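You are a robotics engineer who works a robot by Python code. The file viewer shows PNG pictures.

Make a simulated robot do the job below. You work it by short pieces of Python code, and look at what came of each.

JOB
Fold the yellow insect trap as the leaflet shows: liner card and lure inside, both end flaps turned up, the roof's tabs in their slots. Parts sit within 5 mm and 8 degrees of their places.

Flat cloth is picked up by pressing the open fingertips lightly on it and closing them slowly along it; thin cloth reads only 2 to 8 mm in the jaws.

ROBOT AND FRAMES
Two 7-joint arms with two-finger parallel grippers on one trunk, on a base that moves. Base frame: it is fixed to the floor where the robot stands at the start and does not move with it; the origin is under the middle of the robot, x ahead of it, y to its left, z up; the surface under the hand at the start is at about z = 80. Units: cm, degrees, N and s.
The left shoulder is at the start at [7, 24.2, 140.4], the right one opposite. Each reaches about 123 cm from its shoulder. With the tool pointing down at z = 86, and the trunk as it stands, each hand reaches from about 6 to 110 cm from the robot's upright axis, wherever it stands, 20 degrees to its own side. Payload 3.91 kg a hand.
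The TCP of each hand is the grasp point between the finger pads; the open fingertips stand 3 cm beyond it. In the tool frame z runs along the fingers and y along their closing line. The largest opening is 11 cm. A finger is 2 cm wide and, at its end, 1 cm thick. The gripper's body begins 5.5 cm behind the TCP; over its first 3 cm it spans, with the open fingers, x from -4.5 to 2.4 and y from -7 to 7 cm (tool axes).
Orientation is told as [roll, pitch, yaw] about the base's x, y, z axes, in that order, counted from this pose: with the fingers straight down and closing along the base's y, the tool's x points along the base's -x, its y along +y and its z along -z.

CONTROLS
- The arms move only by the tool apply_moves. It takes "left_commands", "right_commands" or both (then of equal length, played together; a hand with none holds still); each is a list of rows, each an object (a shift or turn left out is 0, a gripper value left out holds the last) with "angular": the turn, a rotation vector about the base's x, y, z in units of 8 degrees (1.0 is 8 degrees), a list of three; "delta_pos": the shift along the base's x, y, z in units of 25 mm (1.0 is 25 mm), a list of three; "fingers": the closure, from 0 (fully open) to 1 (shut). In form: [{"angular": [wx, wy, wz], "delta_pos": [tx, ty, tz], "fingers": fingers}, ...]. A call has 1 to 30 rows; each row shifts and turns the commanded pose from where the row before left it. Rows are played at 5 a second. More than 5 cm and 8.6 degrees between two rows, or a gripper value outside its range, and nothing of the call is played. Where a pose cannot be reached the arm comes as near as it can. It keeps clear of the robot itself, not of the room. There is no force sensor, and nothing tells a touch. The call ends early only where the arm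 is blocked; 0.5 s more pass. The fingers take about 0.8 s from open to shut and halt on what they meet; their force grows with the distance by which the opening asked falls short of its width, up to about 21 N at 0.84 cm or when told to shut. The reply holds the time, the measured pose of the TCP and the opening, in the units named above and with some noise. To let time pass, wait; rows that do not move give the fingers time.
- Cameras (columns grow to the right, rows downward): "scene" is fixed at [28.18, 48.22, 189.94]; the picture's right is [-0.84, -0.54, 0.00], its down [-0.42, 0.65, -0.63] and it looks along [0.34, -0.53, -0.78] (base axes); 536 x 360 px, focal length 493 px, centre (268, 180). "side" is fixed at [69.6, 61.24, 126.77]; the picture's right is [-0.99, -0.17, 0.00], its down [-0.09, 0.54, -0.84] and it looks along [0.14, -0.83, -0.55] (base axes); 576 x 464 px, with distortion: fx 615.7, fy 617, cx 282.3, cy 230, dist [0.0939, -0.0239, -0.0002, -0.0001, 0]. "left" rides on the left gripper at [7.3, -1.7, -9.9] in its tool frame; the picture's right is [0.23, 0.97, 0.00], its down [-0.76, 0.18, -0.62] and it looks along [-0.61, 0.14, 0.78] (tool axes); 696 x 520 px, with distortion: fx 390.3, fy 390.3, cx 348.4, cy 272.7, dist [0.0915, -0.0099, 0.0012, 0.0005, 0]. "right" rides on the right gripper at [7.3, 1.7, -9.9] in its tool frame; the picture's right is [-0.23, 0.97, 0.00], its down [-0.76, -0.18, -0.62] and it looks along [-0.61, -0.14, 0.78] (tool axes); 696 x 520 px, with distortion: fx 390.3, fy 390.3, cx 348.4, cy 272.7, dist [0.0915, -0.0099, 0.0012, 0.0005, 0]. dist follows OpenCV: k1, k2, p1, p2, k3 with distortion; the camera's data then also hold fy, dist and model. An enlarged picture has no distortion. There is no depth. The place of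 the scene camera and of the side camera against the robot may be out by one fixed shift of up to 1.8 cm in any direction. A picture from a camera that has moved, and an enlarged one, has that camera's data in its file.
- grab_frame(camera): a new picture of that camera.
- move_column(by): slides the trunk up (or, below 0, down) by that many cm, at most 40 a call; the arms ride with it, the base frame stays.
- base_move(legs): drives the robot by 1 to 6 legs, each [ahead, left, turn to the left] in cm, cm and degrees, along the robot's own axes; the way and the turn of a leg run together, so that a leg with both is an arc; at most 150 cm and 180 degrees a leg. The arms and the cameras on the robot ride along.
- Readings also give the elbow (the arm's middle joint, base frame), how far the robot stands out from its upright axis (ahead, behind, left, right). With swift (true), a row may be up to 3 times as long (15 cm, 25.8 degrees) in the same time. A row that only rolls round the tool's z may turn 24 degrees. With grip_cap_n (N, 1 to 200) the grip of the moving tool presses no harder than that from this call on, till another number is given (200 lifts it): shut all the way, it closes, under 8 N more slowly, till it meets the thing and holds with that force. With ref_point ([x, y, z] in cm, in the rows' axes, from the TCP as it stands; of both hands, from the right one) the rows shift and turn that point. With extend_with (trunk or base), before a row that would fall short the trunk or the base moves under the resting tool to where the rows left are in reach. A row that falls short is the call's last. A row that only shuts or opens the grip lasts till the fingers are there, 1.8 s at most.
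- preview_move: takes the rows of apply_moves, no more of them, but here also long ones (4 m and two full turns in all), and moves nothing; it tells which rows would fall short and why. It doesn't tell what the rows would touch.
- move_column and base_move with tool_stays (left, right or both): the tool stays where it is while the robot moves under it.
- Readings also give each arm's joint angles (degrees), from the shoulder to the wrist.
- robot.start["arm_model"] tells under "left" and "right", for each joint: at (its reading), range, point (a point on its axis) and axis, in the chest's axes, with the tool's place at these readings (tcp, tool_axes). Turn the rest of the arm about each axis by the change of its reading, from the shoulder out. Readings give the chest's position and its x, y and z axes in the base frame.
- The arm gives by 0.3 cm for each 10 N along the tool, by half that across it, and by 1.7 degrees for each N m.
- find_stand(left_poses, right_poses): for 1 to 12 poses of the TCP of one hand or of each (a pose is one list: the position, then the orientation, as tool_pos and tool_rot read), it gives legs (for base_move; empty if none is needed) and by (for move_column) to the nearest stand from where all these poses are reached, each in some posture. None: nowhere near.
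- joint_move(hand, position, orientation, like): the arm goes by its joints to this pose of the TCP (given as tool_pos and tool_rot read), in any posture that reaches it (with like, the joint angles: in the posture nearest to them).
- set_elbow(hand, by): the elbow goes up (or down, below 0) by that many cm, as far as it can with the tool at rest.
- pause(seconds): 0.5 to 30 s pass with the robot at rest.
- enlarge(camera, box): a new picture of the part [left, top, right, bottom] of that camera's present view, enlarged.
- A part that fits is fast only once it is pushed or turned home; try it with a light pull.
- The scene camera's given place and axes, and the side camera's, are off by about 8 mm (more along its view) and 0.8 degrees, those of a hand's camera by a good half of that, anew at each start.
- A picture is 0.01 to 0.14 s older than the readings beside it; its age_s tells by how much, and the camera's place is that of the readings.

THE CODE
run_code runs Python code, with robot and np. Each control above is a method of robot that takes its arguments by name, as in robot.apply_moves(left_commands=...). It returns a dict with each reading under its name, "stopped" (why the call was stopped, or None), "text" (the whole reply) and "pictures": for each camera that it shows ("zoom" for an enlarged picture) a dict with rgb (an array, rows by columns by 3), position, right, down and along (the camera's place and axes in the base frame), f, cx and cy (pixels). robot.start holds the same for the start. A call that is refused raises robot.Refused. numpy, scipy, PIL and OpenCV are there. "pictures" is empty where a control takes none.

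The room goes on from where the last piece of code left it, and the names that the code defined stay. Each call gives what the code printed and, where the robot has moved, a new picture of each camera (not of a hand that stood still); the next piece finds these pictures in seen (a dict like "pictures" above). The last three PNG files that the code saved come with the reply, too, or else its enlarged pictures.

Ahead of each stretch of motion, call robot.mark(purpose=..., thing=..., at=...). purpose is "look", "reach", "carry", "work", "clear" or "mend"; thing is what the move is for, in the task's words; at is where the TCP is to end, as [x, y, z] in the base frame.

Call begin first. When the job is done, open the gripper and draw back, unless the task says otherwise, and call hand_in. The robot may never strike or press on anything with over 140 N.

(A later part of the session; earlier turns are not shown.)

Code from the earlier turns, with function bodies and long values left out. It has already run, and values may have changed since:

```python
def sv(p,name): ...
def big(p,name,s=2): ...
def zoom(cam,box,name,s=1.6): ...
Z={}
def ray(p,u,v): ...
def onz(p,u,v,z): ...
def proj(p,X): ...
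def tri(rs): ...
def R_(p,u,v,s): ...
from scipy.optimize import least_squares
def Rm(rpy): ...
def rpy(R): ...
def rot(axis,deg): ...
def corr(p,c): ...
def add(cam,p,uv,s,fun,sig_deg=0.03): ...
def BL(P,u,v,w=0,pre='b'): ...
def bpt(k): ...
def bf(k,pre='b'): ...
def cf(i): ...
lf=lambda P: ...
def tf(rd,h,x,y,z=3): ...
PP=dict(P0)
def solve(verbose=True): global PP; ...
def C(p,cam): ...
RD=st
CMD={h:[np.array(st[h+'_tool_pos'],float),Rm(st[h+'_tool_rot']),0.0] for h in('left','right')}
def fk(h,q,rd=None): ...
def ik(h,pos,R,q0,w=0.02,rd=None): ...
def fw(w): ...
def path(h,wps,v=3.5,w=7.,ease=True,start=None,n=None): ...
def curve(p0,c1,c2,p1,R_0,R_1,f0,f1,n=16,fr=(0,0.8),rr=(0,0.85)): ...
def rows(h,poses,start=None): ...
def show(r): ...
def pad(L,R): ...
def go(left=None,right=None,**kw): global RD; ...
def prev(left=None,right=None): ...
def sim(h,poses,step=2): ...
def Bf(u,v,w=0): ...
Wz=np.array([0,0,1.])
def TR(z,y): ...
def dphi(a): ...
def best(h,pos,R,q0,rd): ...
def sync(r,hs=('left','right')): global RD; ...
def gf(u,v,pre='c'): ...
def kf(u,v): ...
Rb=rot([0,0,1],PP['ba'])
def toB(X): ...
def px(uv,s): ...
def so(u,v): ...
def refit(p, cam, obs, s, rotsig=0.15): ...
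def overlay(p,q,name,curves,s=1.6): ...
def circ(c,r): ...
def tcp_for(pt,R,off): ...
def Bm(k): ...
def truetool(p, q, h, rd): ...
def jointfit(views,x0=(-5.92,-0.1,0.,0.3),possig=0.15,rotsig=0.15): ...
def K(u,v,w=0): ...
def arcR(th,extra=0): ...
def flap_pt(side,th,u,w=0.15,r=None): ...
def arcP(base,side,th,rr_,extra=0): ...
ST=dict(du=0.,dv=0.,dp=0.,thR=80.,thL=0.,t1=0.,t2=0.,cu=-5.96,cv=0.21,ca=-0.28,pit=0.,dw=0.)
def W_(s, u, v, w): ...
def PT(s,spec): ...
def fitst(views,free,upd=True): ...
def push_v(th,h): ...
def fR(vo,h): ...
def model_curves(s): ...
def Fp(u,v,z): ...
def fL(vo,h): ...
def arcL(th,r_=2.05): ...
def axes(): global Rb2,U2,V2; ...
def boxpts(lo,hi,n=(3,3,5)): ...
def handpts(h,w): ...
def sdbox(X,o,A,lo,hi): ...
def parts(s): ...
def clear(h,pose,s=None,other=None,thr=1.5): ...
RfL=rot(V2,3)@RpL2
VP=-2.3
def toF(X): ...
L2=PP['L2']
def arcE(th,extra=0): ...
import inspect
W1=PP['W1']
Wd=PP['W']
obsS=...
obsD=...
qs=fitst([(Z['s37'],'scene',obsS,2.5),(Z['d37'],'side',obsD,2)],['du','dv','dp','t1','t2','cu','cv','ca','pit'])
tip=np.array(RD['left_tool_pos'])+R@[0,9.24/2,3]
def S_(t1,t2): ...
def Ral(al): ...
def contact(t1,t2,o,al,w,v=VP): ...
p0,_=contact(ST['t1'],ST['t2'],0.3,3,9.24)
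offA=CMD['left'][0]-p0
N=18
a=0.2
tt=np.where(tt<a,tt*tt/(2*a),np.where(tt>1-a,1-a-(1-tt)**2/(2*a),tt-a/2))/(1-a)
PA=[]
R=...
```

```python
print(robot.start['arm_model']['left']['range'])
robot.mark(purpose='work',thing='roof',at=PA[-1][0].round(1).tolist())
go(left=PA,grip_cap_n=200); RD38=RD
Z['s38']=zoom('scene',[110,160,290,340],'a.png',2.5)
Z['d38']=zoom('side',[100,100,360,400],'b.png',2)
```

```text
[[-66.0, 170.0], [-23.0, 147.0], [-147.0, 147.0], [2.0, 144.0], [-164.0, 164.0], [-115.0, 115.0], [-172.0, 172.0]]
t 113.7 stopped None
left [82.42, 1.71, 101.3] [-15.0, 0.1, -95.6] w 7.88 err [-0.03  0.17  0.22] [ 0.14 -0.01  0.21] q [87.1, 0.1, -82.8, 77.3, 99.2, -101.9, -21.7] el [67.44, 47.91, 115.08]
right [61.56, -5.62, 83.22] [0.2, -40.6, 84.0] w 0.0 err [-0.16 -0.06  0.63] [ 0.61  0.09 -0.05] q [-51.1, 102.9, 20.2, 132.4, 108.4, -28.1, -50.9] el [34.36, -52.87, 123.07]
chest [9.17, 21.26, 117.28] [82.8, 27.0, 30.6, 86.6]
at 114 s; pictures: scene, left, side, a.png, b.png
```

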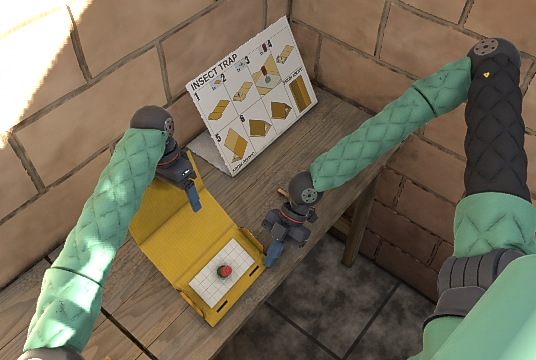

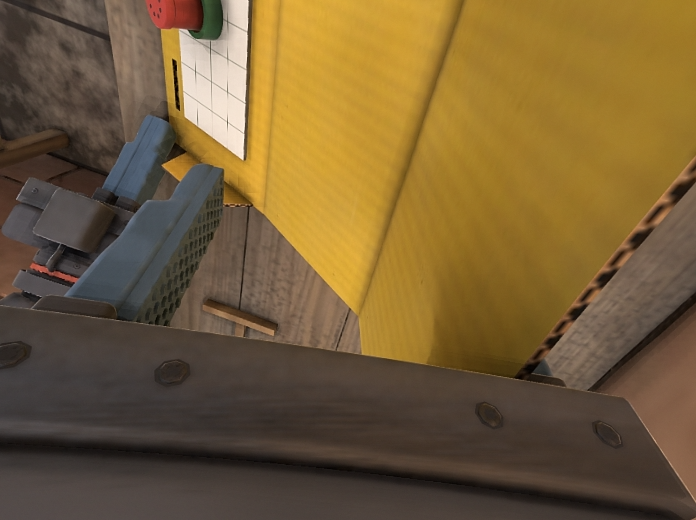

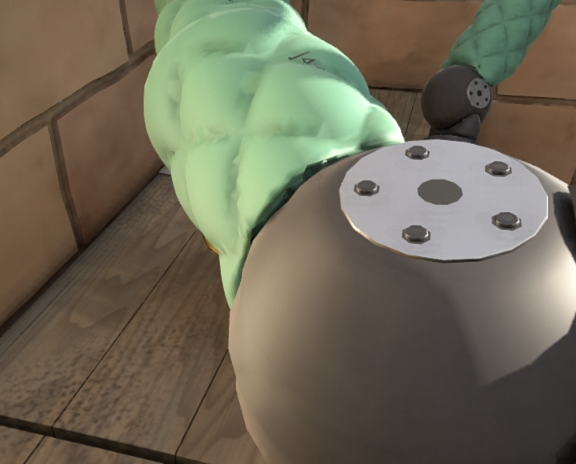

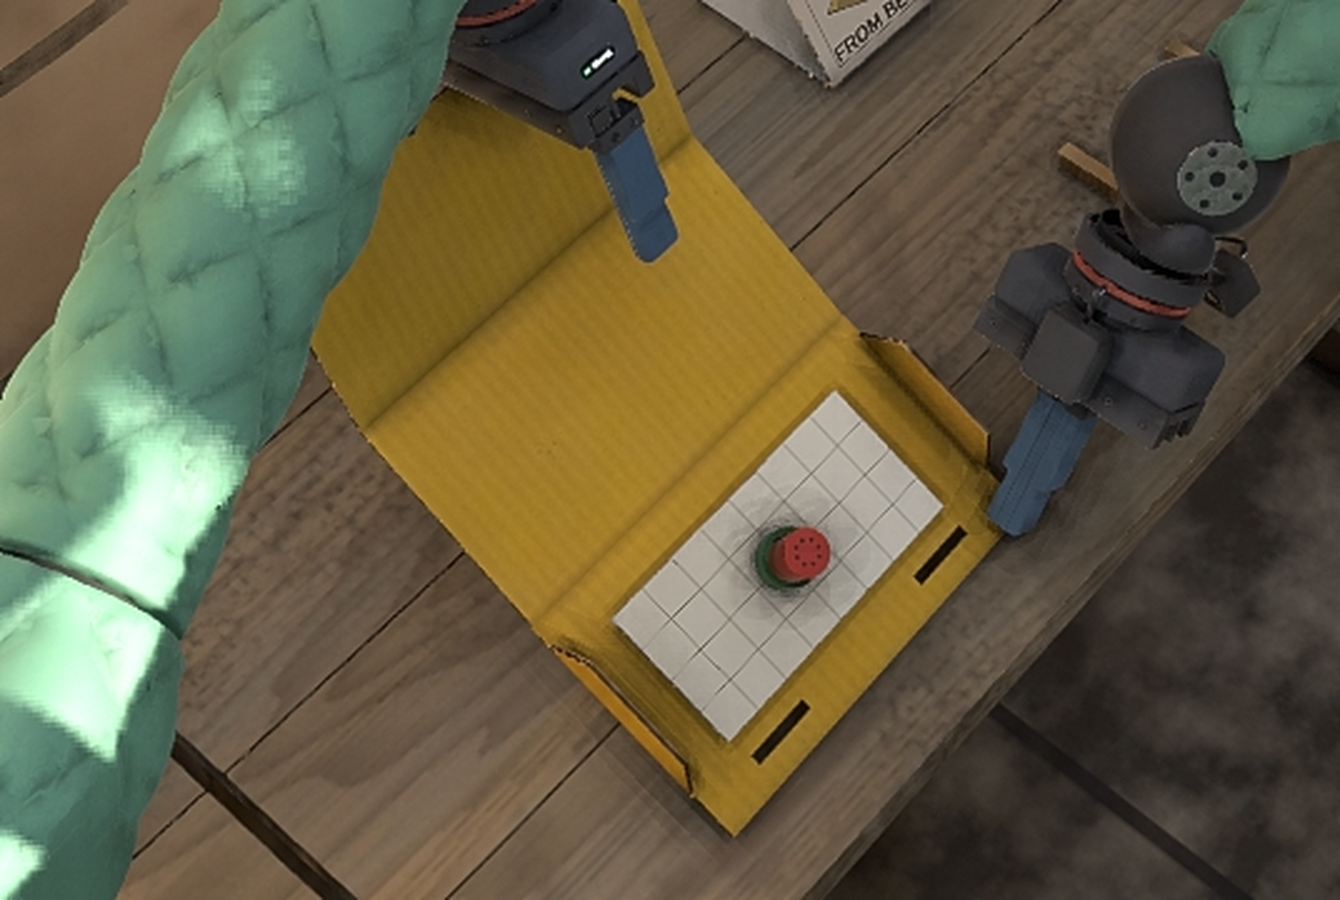

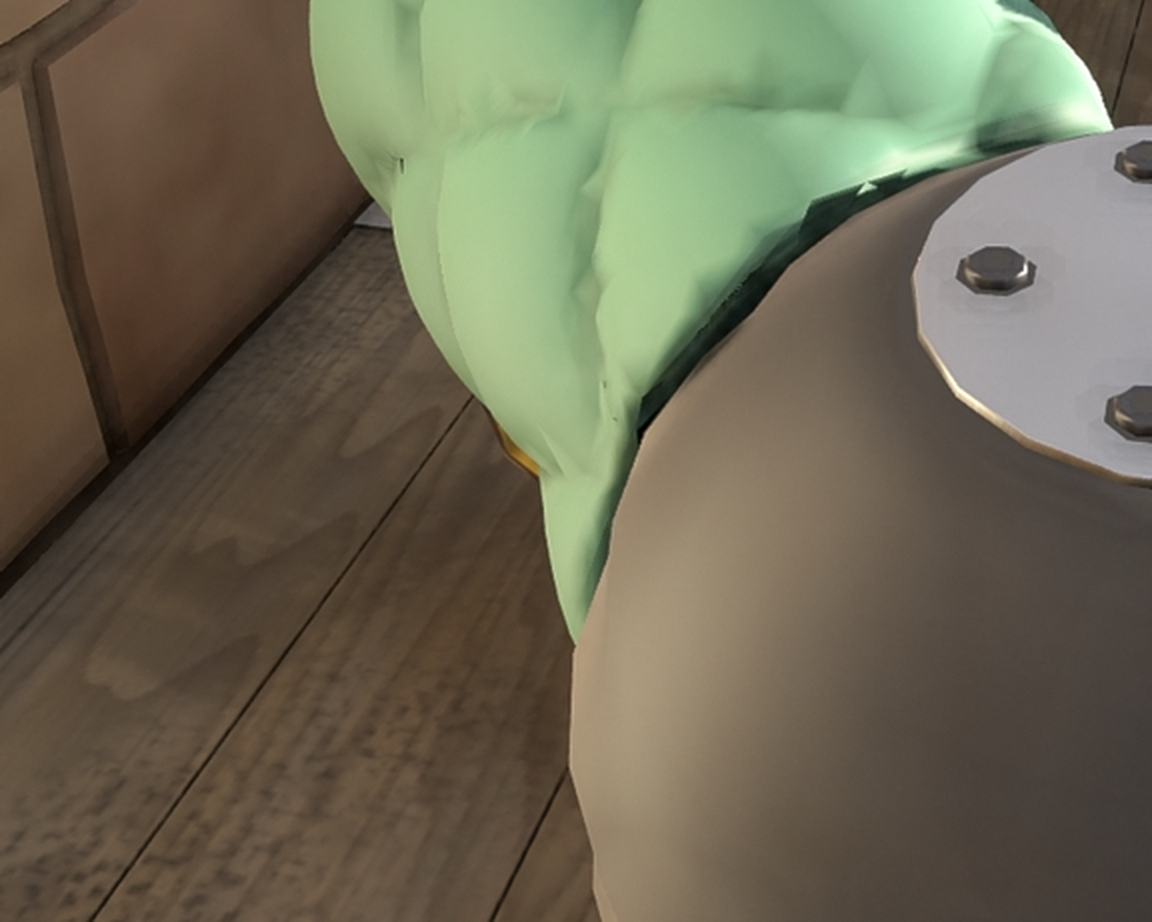

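```python
Z['l38']=zoom('left',[100,0,696,420],'c.png',1.6)
Z['r38']=zoom('right',[0,100,480,420],'b.png',1.6)
obsS=[(('F',-PP['Lf'],Wd),(735,835)),(('F',-PP['s0'],PP['sv1']),(750,756)),(('F',-PP['s1'],PP['sv1']),(758,764)),(('F',-PP['s0'],PP['sv0']),(802,700)),(('F',-PP['s1'],PP['sv0']),(810,707)),
(('F',-PP['s0'],-PP['sv0']),(914,578)),(('F',-PP['s1'],-PP['sv0']),(922,585)),(('F',-PP['s0'],-PP['sv1']),(959,526)),(('F',-PP['s1'],-PP['sv1']),(967,533)),
(('2',0,-W1,.15),(692,134)),(('2',0,W1,.15),(362,432)),(('1',0,W1,.15),(532,627)),(('1',0,-W1,.15),(846,317)),
(('K',4,8),(612,620)),(('K',4,-8),(835,389)),(('K',-4,-8),(944,507)),(('K',-4,8),(728,739))]
ST.update(t1=25,t2=45,pit=15,dw=3.5,du=-.5)
qs=fitst([(Z['s38'],'scene',obsS,2.5)],['du','dv','dp','t1','cu','cv','ca','pit','dw'])
overlay(Z['s38'],qs[0],'a.png',model_curves(ST),2.5)
print(W_(ST,-13.6,0,.15))
```

```text
{'du': (-1.89, 0.13), 'dv': (0.27, 0.09), 'dp': (1.17, 0.19), 't1': (7.31, 1.92), 'cu': (-6.33, 0.06), 'cv': (0.22, 0.06), 'ca': (0.17, 0.35), 'pit': (29.65, 1.02), 'dw': (6.73, 0.26)} rms 0.5 []
[62.7   5.85 80.08]
at 114 s; pictures: c.png, b.png, a.png
```

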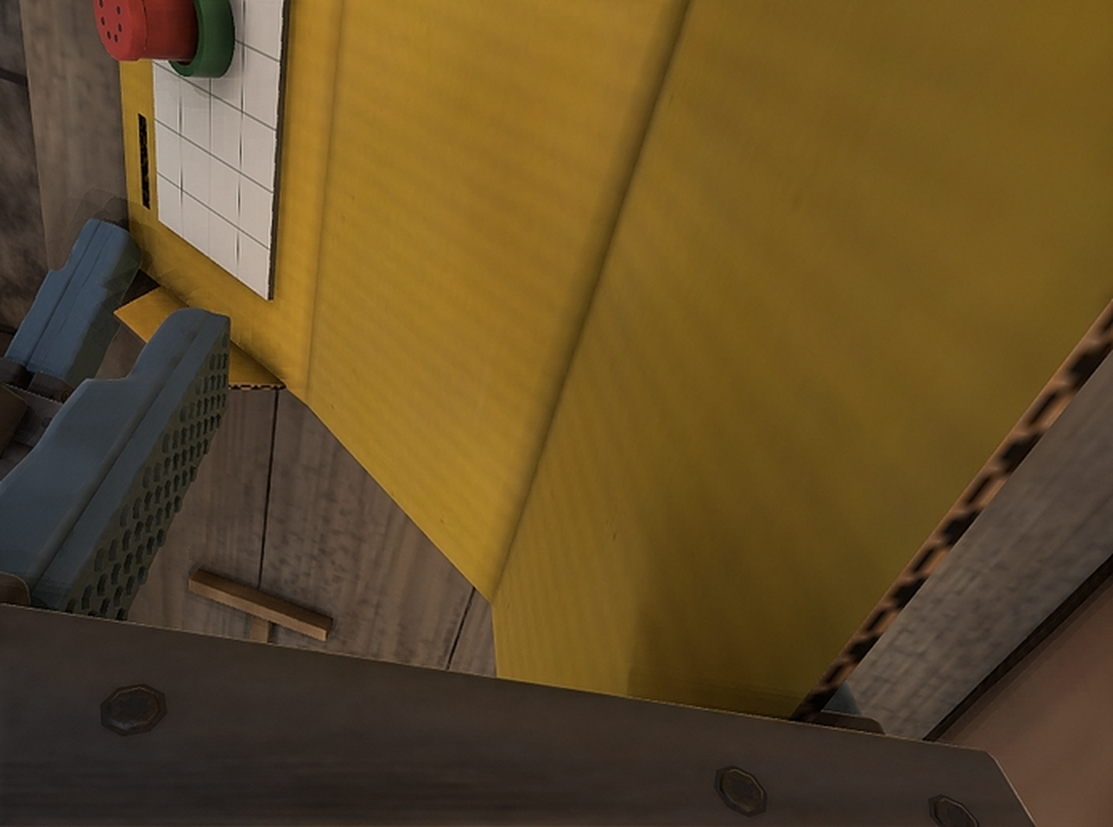

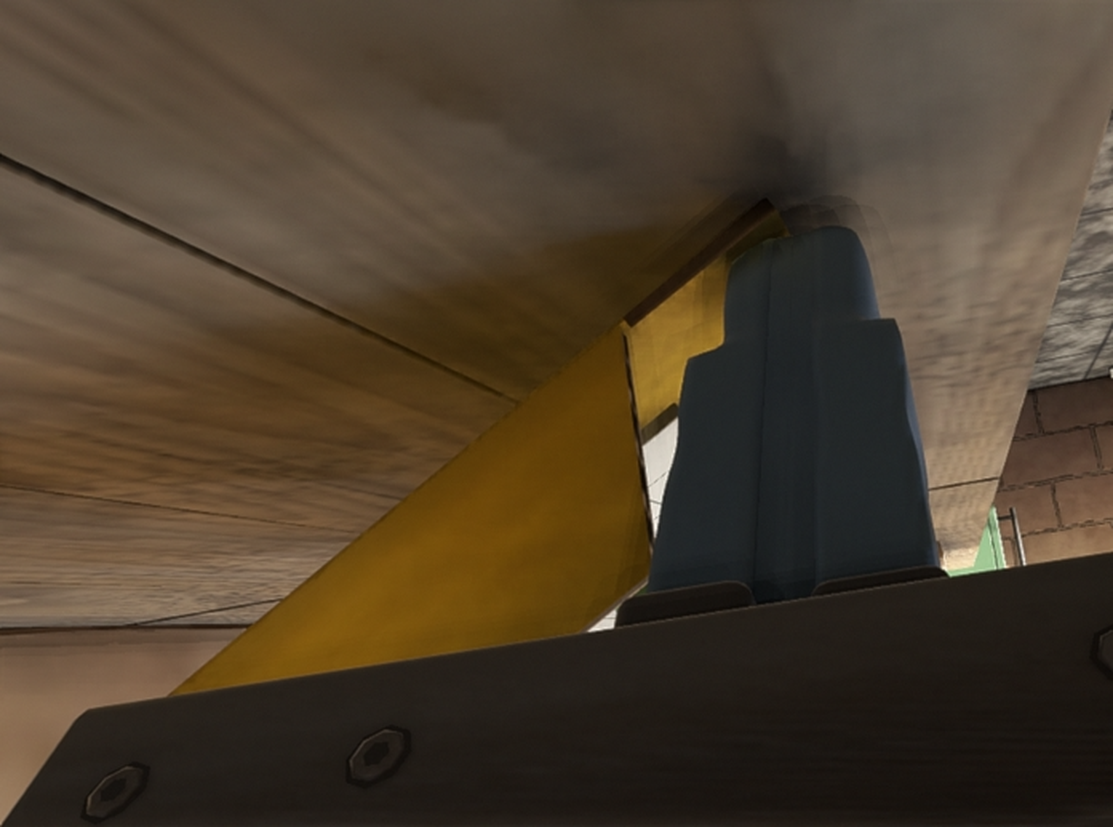

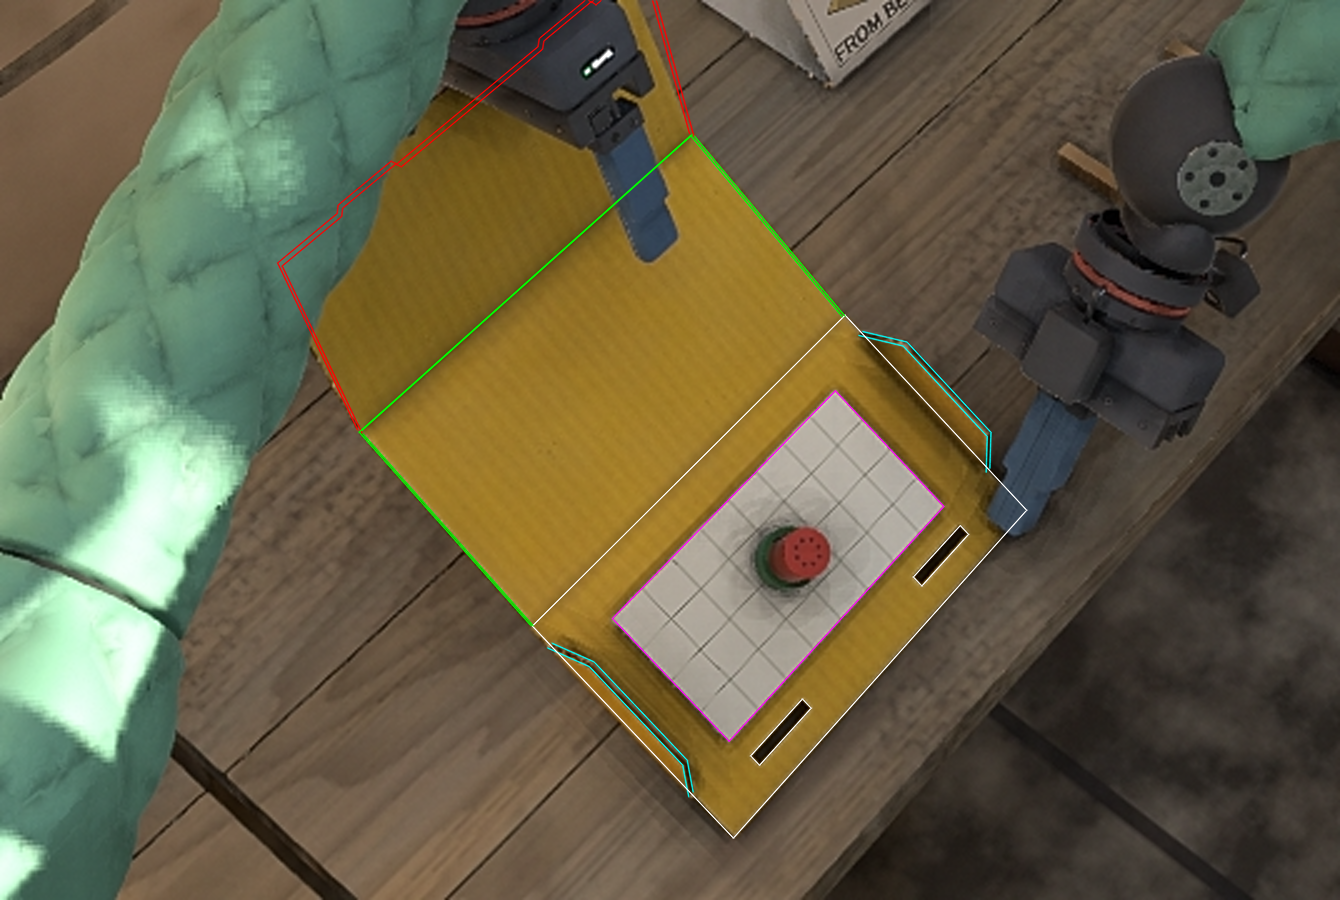

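```python
def fitl(views,free,upd=True,pin=False):
    # like fitst, obs may also be lines: ((specA,specB),(x,y))
    q0=[C(p,cam) for p,cam,obs,s in views]; n=len(free)
    def f(x):
        s_=dict(ST);s_.update(zip(free,x[:n]));r=[(x[:n]-np.array([ST[k] for k in free]))/100]
        if pin: r.append([(W_(s_,-PP['Lf'],0,-.15)[2]-(PP['zt']-0.3))/0.03])
        for i,(p,cam,obs,s) in enumerate(views):
            c=x[n+6*i:n+6*i+6];q=corr(q0[i],c); hand=cam in('left','right')
            for sp,uv in obs:
                z=np.array(px(uv,s)).ravel()
                if isinstance(sp[0],str): r.append((proj(q,[PT(s_,sp)])[0]-z)/0.8)
                else:
                    a,b=proj(q,[PT(s_,sp[0]),PT(s_,sp[1])]);d=(b-a)/np.linalg.norm(b-a);r.append([(d[0]*(z-a)[1]-d[1]*(z-a)[0])/0.8])
            r+=[c[:3]/(0.15 if hand else 0.02),c[3:]/(0.25 if hand else 0.01)]
        return np.concatenate(r)
    so_=least_squares(f,np.concatenate([[ST[k] for k in free],np.zeros(6*len(views))]));x=so_.x
    sd=np.sqrt(np.diag(np.linalg.pinv(so_.jac.T@so_.jac)))
    print({k:(round(float(x[i]),2),round(float(sd[i]),2)) for i,k in enumerate(free)},'rms',round(np.sqrt(np.mean(so_.fun**2)),2),[x[n+6*i:n+6*i+6] for i in range(len(views)) if views[i][1] in('left','right')])
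    if upd: ST.update(zip(free,map(float,x[:n])))
    return [corr(q0[i],x[n+6*i:n+6*i+6]) for i in range(len(views))]
obsS+=[((('2',0,-W1,.15),('2',L2,-W1,.15)),(638,3)),((('2',0,W1,.15),('2',L2,W1,.15)),(313,348))]
obsL=[(('2',0,-W1,.15),(492,601)),(('1',0,-W1,.15),(306,399)),(('K',4,-8),(270,298)),(('K',-4,-8),(159,219)),((('2',L2,-4,.15),('2',L2,3,.15)),(1113,303)),((('2',L2,-4,.15),('2',L2,3,.15)),(800,708)),((('2',0,-W1,.15),('2',L2,-W1,.15)),(497,668)),((('2',0,-W1,.15),('2',0,3,.15)),(685,2))]
ST['t2']=38
qs=fitl([(Z['s38'],'scene',obsS,2.5),(Z['l38'],'left',obsL,1.6)],['du','dv','dp','t1','t2','cu','cv','ca','pit','dw'],pin=True)
overlay(Z['s38'],qs[0],'a.png',model_curves(ST),2.5);overlay(Z['l38'],qs[1],'b.png',model_curves(ST),1.6)
Tt,Rt=truetool(Z['l38'],qs[1],'left',RD)
print('phi',ST['pit']+ST['t1']+ST['t2'])
for nm,sp in(('ridge',('2',0,VP,-.15)),('edge',('2',L2,VP,-.15))):
    print(nm,Rt.T@(PT(ST,sp)-Tt),Rm(RD['left_tool_rot']).T@(PT(ST,sp)-np.array(RD['left_tool_pos'])))
print('pivot',W_(ST,-PP['Lf'],0,-.15))
```

```text
{'du': (-1.87, 0.06), 'dv': (0.31, 0.05), 'dp': (1.34, 0.12), 't1': (8.68, 0.55), 't2': (34.45, 0.4), 'cu': (-6.32, 0.05), 'cv': (0.18, 0.05), 'ca': (0.15, 0.27), 'pit': (29.43, 0.39), 'dw': (6.67, 0.08)} rms 0.57 [array([ 0.15,  0.27,  0.04, -0.16,  0.05,  0.28])]
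phi 72.56736220947252
ridge [0.28 3.29 6.83] [0.09 3.34 6.68]
edge [ 0.31  3.85 -4.94] [ 0.14  3.84 -5.1 ]
pivot [62.83  5.84 79.8 ]
at 114 s; pictures: a.png, b.png
```

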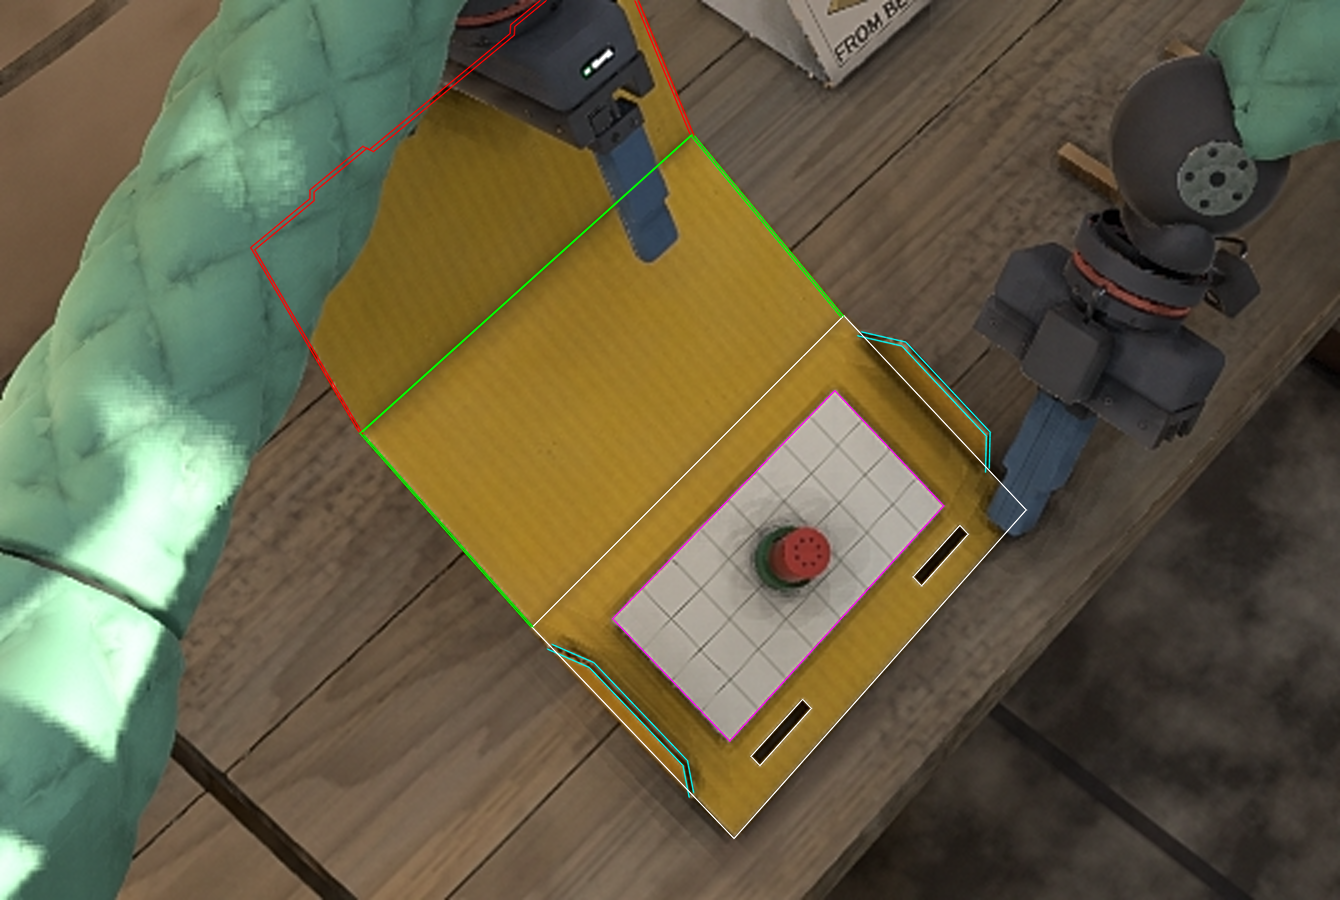

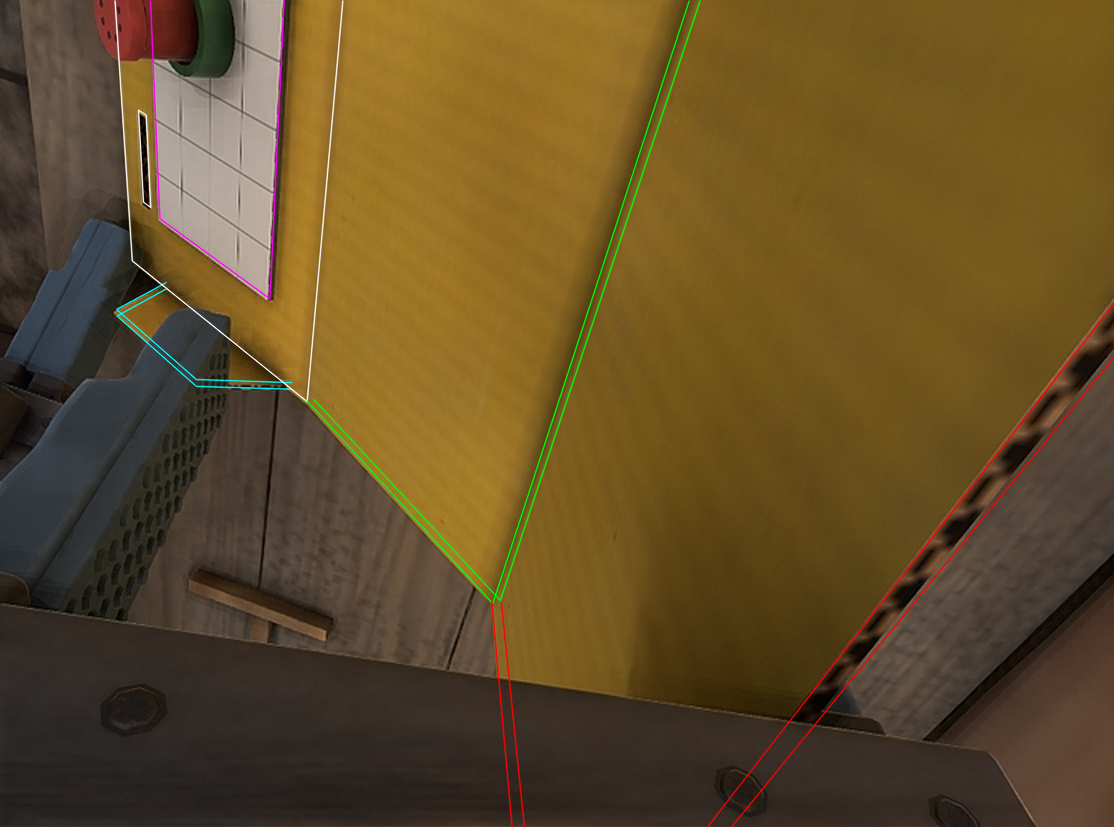

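```python
axes()
STp=dict(ST)
piv=W_(ST,-PP['Lf'],0,-.15)
def state(pit,t1,t2,base=None):
    s=dict(base or ST);s.update(pit=pit,t1=t1,t2=t2)
    d=Rb.T@(piv-W_(s,-PP['Lf'],0,-.15));s['du']+=d[0];s['dv']+=d[1];s['dw']+=d[2];return s
def Ral(al): a=np.radians(al);z=-np.cos(a)*Wz-np.sin(a)*U2;return np.stack([V2,np.cross(z,V2),z],1)
sF=state(0,72,60);print({k:round(v,2) for k,v in sF.items()})
rid0=PT(ST,('2',0,VP,0));bias=np.array(RD['left_tool_pos'])-CMD['left'][0]
R0=Ral(16);ZR=6.72
pP=rid0-R0@[0.09,-0.15,ZR]-bias
print('pinch shift',CMD['left'][1].T@(pP-CMD['left'][0]))
PB=path('left',[(pP,R0,1.0)],n=6,ease=False)
f0_=CMD['left'][2];PB=[(p,R,min(1.0,f0_+(fw(0.3)-f0_)*(i+1.6)/6)) for i,(p,R,f) in enumerate(PB)];PB[-1]=(PB[-1][0],PB[-1][1],1.0)
def ease(N,a=0.2):
    t=np.arange(1,N+1)/N; return np.where(t<a,t*t/(2*a),np.where(t>1-a,1-a-(1-t)**2/(2*a),t-a/2))/(1-a)
PC=[]
for t in ease(14):
    t1=ST['t1']+(72-ST['t1'])*t;pit=ST['pit']*(1-t)**1.15;phi=74+(130-74)*t
    s=state(pit,t1,phi-pit-t1);R=Ral(90-phi)
    p=PT(s,('1',PP['L1']-0.1*t,VP,0))-R@[0.09,-0.15*(1-t),ZR]-bias;PC.append((p,R,1.0))
    c=clear('left',PC[-1],s,other=CMD['right'],thr=2);print(round(pit),round(t1),round(phi-pit-t1),(Rb2.T@(p-W_(sF,0,0,0))).round(1),{k:v for k,v in c.items() if 'p2' not in k})
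q=sim('left',PB+PC,4)
prev(PB+PC,None)
# look ahead to the last pose of the roof
sE=state(0,120,120);RE=Ral(-60);pE=tcp_for(PT(sE,('2',3.7,VP,-.15)),RE,(0,2.2,3))
ahead=path('left',[(pE,RE,fw(4.4))],start=PC[-1],n=8);sim('left',PB+PC+ahead,27);print(clear('left',ahead[-1],sE,other=CMD['right'],thr=3))
prev(PB+PC+ahead,None)
```

```text
{'du': np.float64(-0.05), 'dv': np.float64(0.35), 'dp': 1.34, 'thR': 90.59, 'thL': 89.87, 't1': 72, 't2': 60, 'cu': -6.32, 'cv': 0.18, 'ca': 0.15, 'pit': 0, 'dw': np.float64(0.0)}
pinch shift [ 0.04  3.46 -0.05]
29 10 36 [ 9.6 -2.6 20.3] {'hands': 19.8}
27 13 38 [ 9.2 -2.6 20.3] {'hands': 19.6}
25 18 40 [ 8.7 -2.6 20.2] {'hands': 19.2}
22 23 42 [ 8.  -2.6 20. ] {'hands': 18.8}
19 29 44 [ 7.2 -2.6 19.8] {'hands': 18.2}
16 35 46 [ 6.3 -2.6 19.5] {'hands': 17.4}
13 40 48 [ 5.4 -2.6 19.1] {'hands': 16.3}
11 46 50 [ 4.5 -2.6 18.7] {'hands': 15.0}
8 52 52 [ 3.5 -2.6 18.2] {'hands': 13.7}
5 57 54 [ 2.4 -2.6 17.7] {'hands': 12.4}
3 63 56 [ 1.3 -2.6 17.1] {'hands': 11.2}
1 68 57 [ 0.3 -2.6 16.6] {'hands': 10.1}
0 71 58 [-0.4 -2.6 16.3] {'hands': 9.5}
0 72 58 [-0.6 -2.6 16.3] {'hands': 9.3}
0 [ 83.01   1.49 100.94] [  87.   -1.  -83.   74.   99. -102.  -24.] 0.0 el [ 66.81  46.17 114.86]
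4 [ 85.23   1.29 100.38] [  87.   -2.  -83.   69.   99. -102.  -27.] 0.0 el [ 66.8   44.81 114.79]
8 [ 84.8    1.33 100.12] [ 87.  -1. -85.  75.  93. -98. -24.] 0.0 el [ 66.83  46.59 115.39]
12 [81.56  1.61 99.07] [ 89.   4. -88.  91.  77. -88. -13.] 0.0 el [ 66.66  50.8  116.6 ]
16 [77.46  1.97 97.09] [ 90.   6. -94. 104.  57. -85.   1.] 0.0 el [ 66.46  52.76 117.08]
19 [75.57  2.14 96.21] [ 90.   6. -97. 109.  48. -86.   7.] 0.0 el [ 66.46  52.79 117.03]
every row is in reach
0 [ 83.01   1.49 100.94] [  87.   -1.  -83.   74.   99. -102.  -24.] 0.0 el [ 66.81  46.17 114.86]
27 [64.54  3.38 86.82] [  85.    2. -112.  120.   19. -100.   25.] 0.0 el [ 66.47  48.89 111.45]
{'f+:p1': 2.26, 'f+:p2': 0.0, 'f-:card': 2.26, 'f-:lure': 2.79, 'f-:p2': 0.0, 'f-:table': 2.65, 'hands': 5.8}
every row is in reach
at 114 s; pictures: scene, side
```

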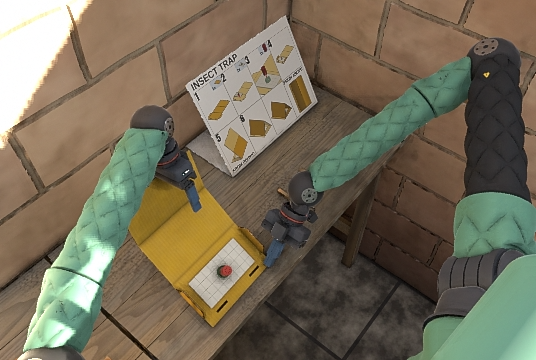

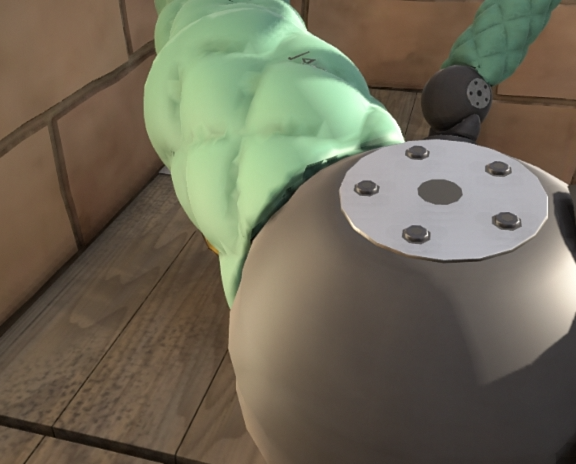

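```python
robot.mark(purpose='mend',thing='roof',at=PC[-1][0].round(1).tolist())
r=go(left=PB+[PB[-1]])
if r['stopped'] is None and 0.02<r['left_width']<0.7:
    go(left=PC)
RD39=RD
Z['s39']=zoom('scene',[130,160,310,340],'a.png',2.5)
Z['r39']=zoom('right',[0,100,480,420],'b.png',1.6)
```

```text
t 115.3 stopped None
left [85.65, 1.27, 100.31] [-16.8, 0.0, -94.7] w 0.27 err [-0.14  0.03  0.08] [-12.78  13.87 -93.95] q [86.8, -2.1, -83.3, 70.2, 99.5, -102.5, -25.5] el [67.43, 45.7, 114.91]
right [61.61, -5.61, 83.22] [0.1, -40.6, 84.1] w 0.0 err [-0.11 -0.05  0.63] [ -7.53  52.87 -79.83] q [-51.4, 103.0, 20.2, 132.3, 108.3, -27.7, -50.9] el [34.71, -52.79, 122.95]
chest [9.21, 21.29, 117.45] [86.9, 27.0, 30.8, 86.6]
t 118.5 stopped None
left [75.44, 2.1, 96.54] [40.1, 0.3, -94.3] w 0.27 err [-0.13 -0.04  0.33] [ 71.81   6.39 -63.06] q [92.1, 5.5, -98.1, 110.2, 48.9, -87.3, 9.2] el [66.89, 52.7, 118.51]
right [61.71, -5.64, 83.2] [-0.1, -40.7, 84.1] w 0.0 err [-0.01 -0.08  0.61] [ -7.3   52.82 -79.9 ] q [-51.1, 103.0, 20.2, 132.3, 108.1, -27.7, -50.6] el [34.4, -53.01, 123.07]
chest [9.09, 21.41, 117.29] [69.3, 27.0, 33.2, 86.6]
at 118 s; pictures: scene, left, side, a.png, b.png
```

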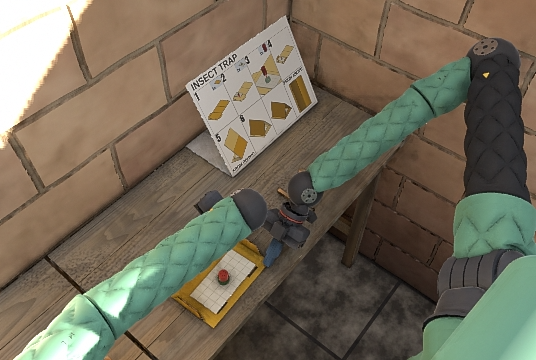

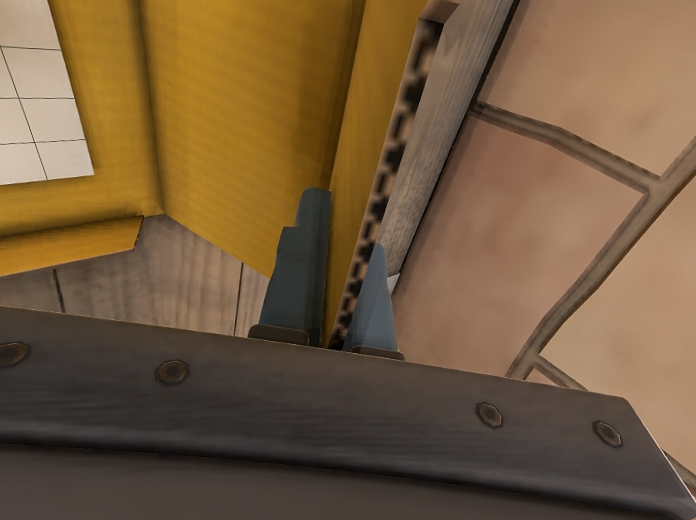

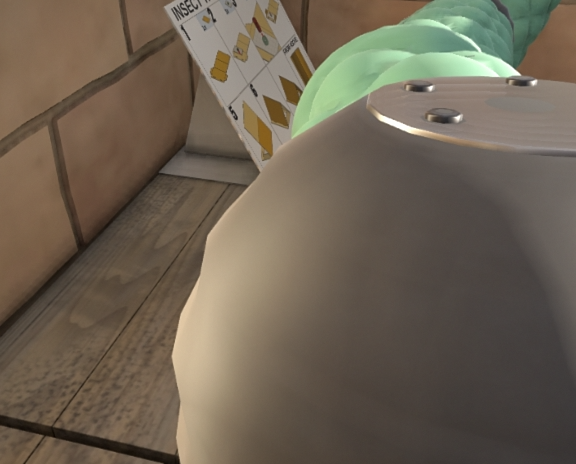

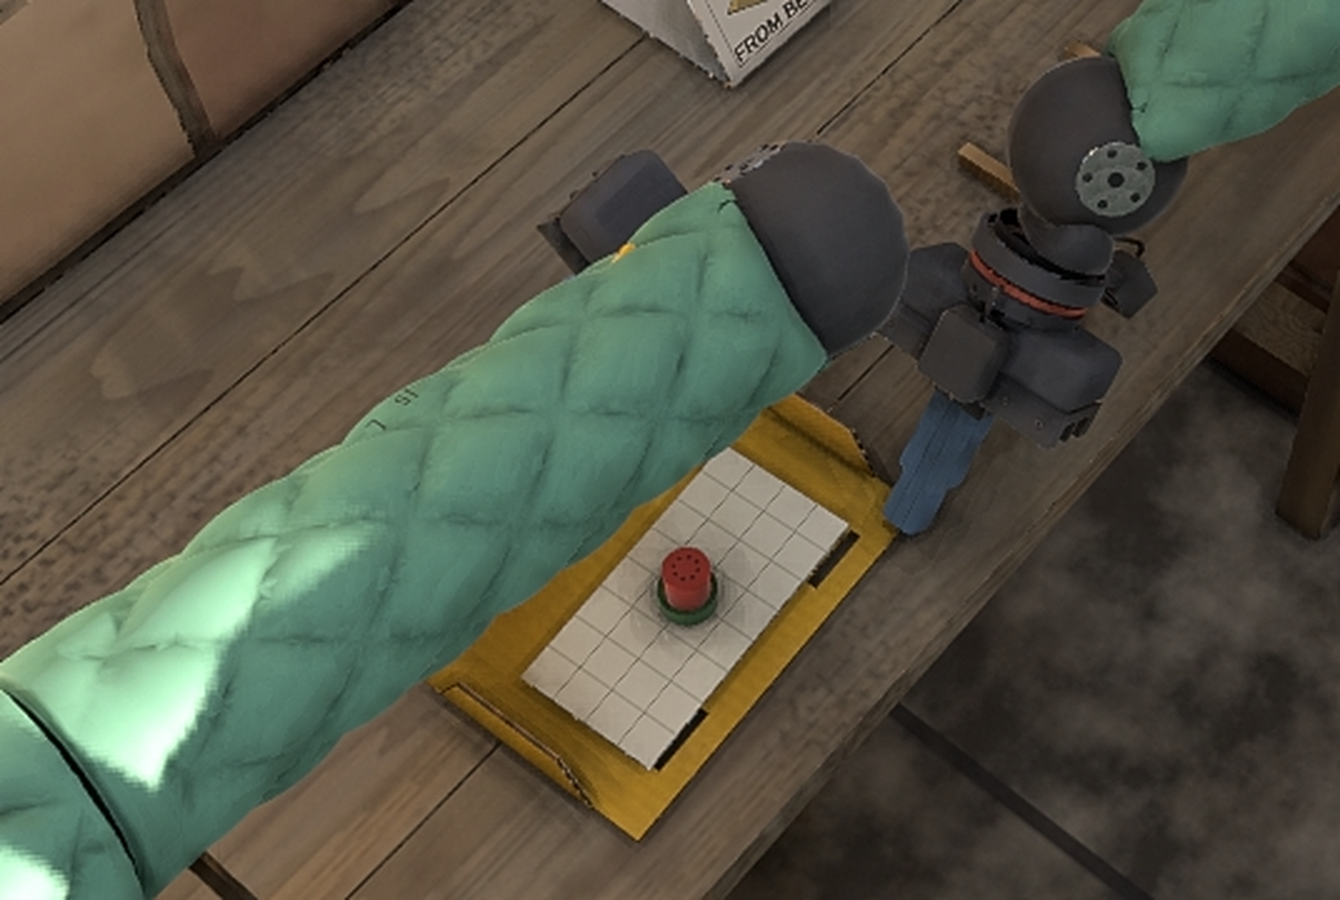

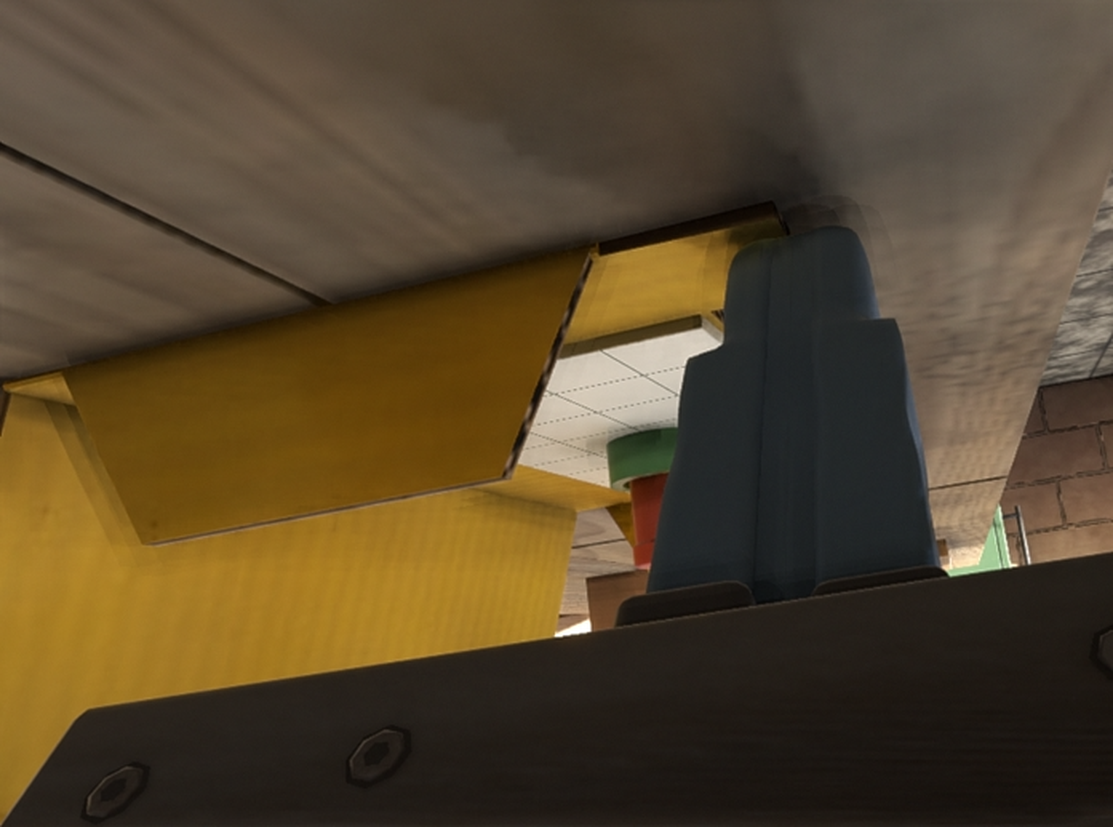

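```python
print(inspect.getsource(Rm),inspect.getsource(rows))
R0=np.diag([-1.,1,-1]);show(RD)
Z['l39']=zoom('left',[0,0,480,360],'c.png',1.6)
Z['s39b']=zoom('scene',[180,225,270,335],'a.png',2.5)
ST.update(state(0,72,58))
obsS=[(('F',-PP['Lf'],Wd),(637,840)),(('F',-PP['s1'],PP['sv1']),(660,771)),(('F',-PP['s1'],PP['sv0']),(708,714)),
(('F',-PP['s1'],-PP['sv0']),(817,589)),(('F',-PP['s1'],-PP['sv1']),(860,537)),(('F',0,Wd),(428,681)),
(('K',4,8),(521,677)),(('K',4,-8),(729,448)),(('K',-4,-8),(850,524)),(('K',-4,8),(650,768))]
qs=fitl([(Z['s39'],'scene',obsS,2.5)],['du','dv','dp','cu','cv','ca'])
overlay(Z['s39b'],C(Z['s39b'],'scene'),'b.png',model_curves(ST),2.5)
```

```text
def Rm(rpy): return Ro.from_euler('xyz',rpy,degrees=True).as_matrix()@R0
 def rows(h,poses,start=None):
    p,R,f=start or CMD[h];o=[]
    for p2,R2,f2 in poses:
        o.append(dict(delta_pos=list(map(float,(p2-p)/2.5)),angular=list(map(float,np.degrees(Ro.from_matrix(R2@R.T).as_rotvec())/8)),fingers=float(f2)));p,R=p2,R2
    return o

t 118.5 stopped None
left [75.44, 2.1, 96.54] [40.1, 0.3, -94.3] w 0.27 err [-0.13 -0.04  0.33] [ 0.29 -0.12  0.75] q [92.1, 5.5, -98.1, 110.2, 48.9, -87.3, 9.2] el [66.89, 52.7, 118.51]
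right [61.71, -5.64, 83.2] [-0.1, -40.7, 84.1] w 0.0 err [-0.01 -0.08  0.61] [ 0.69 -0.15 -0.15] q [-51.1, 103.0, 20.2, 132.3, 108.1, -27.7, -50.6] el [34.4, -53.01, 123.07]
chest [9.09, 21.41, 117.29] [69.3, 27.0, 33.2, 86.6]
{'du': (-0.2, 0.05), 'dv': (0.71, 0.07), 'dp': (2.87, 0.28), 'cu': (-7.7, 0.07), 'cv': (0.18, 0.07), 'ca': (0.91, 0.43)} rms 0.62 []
at 118 s; pictures: c.png, a.png, b.png
```

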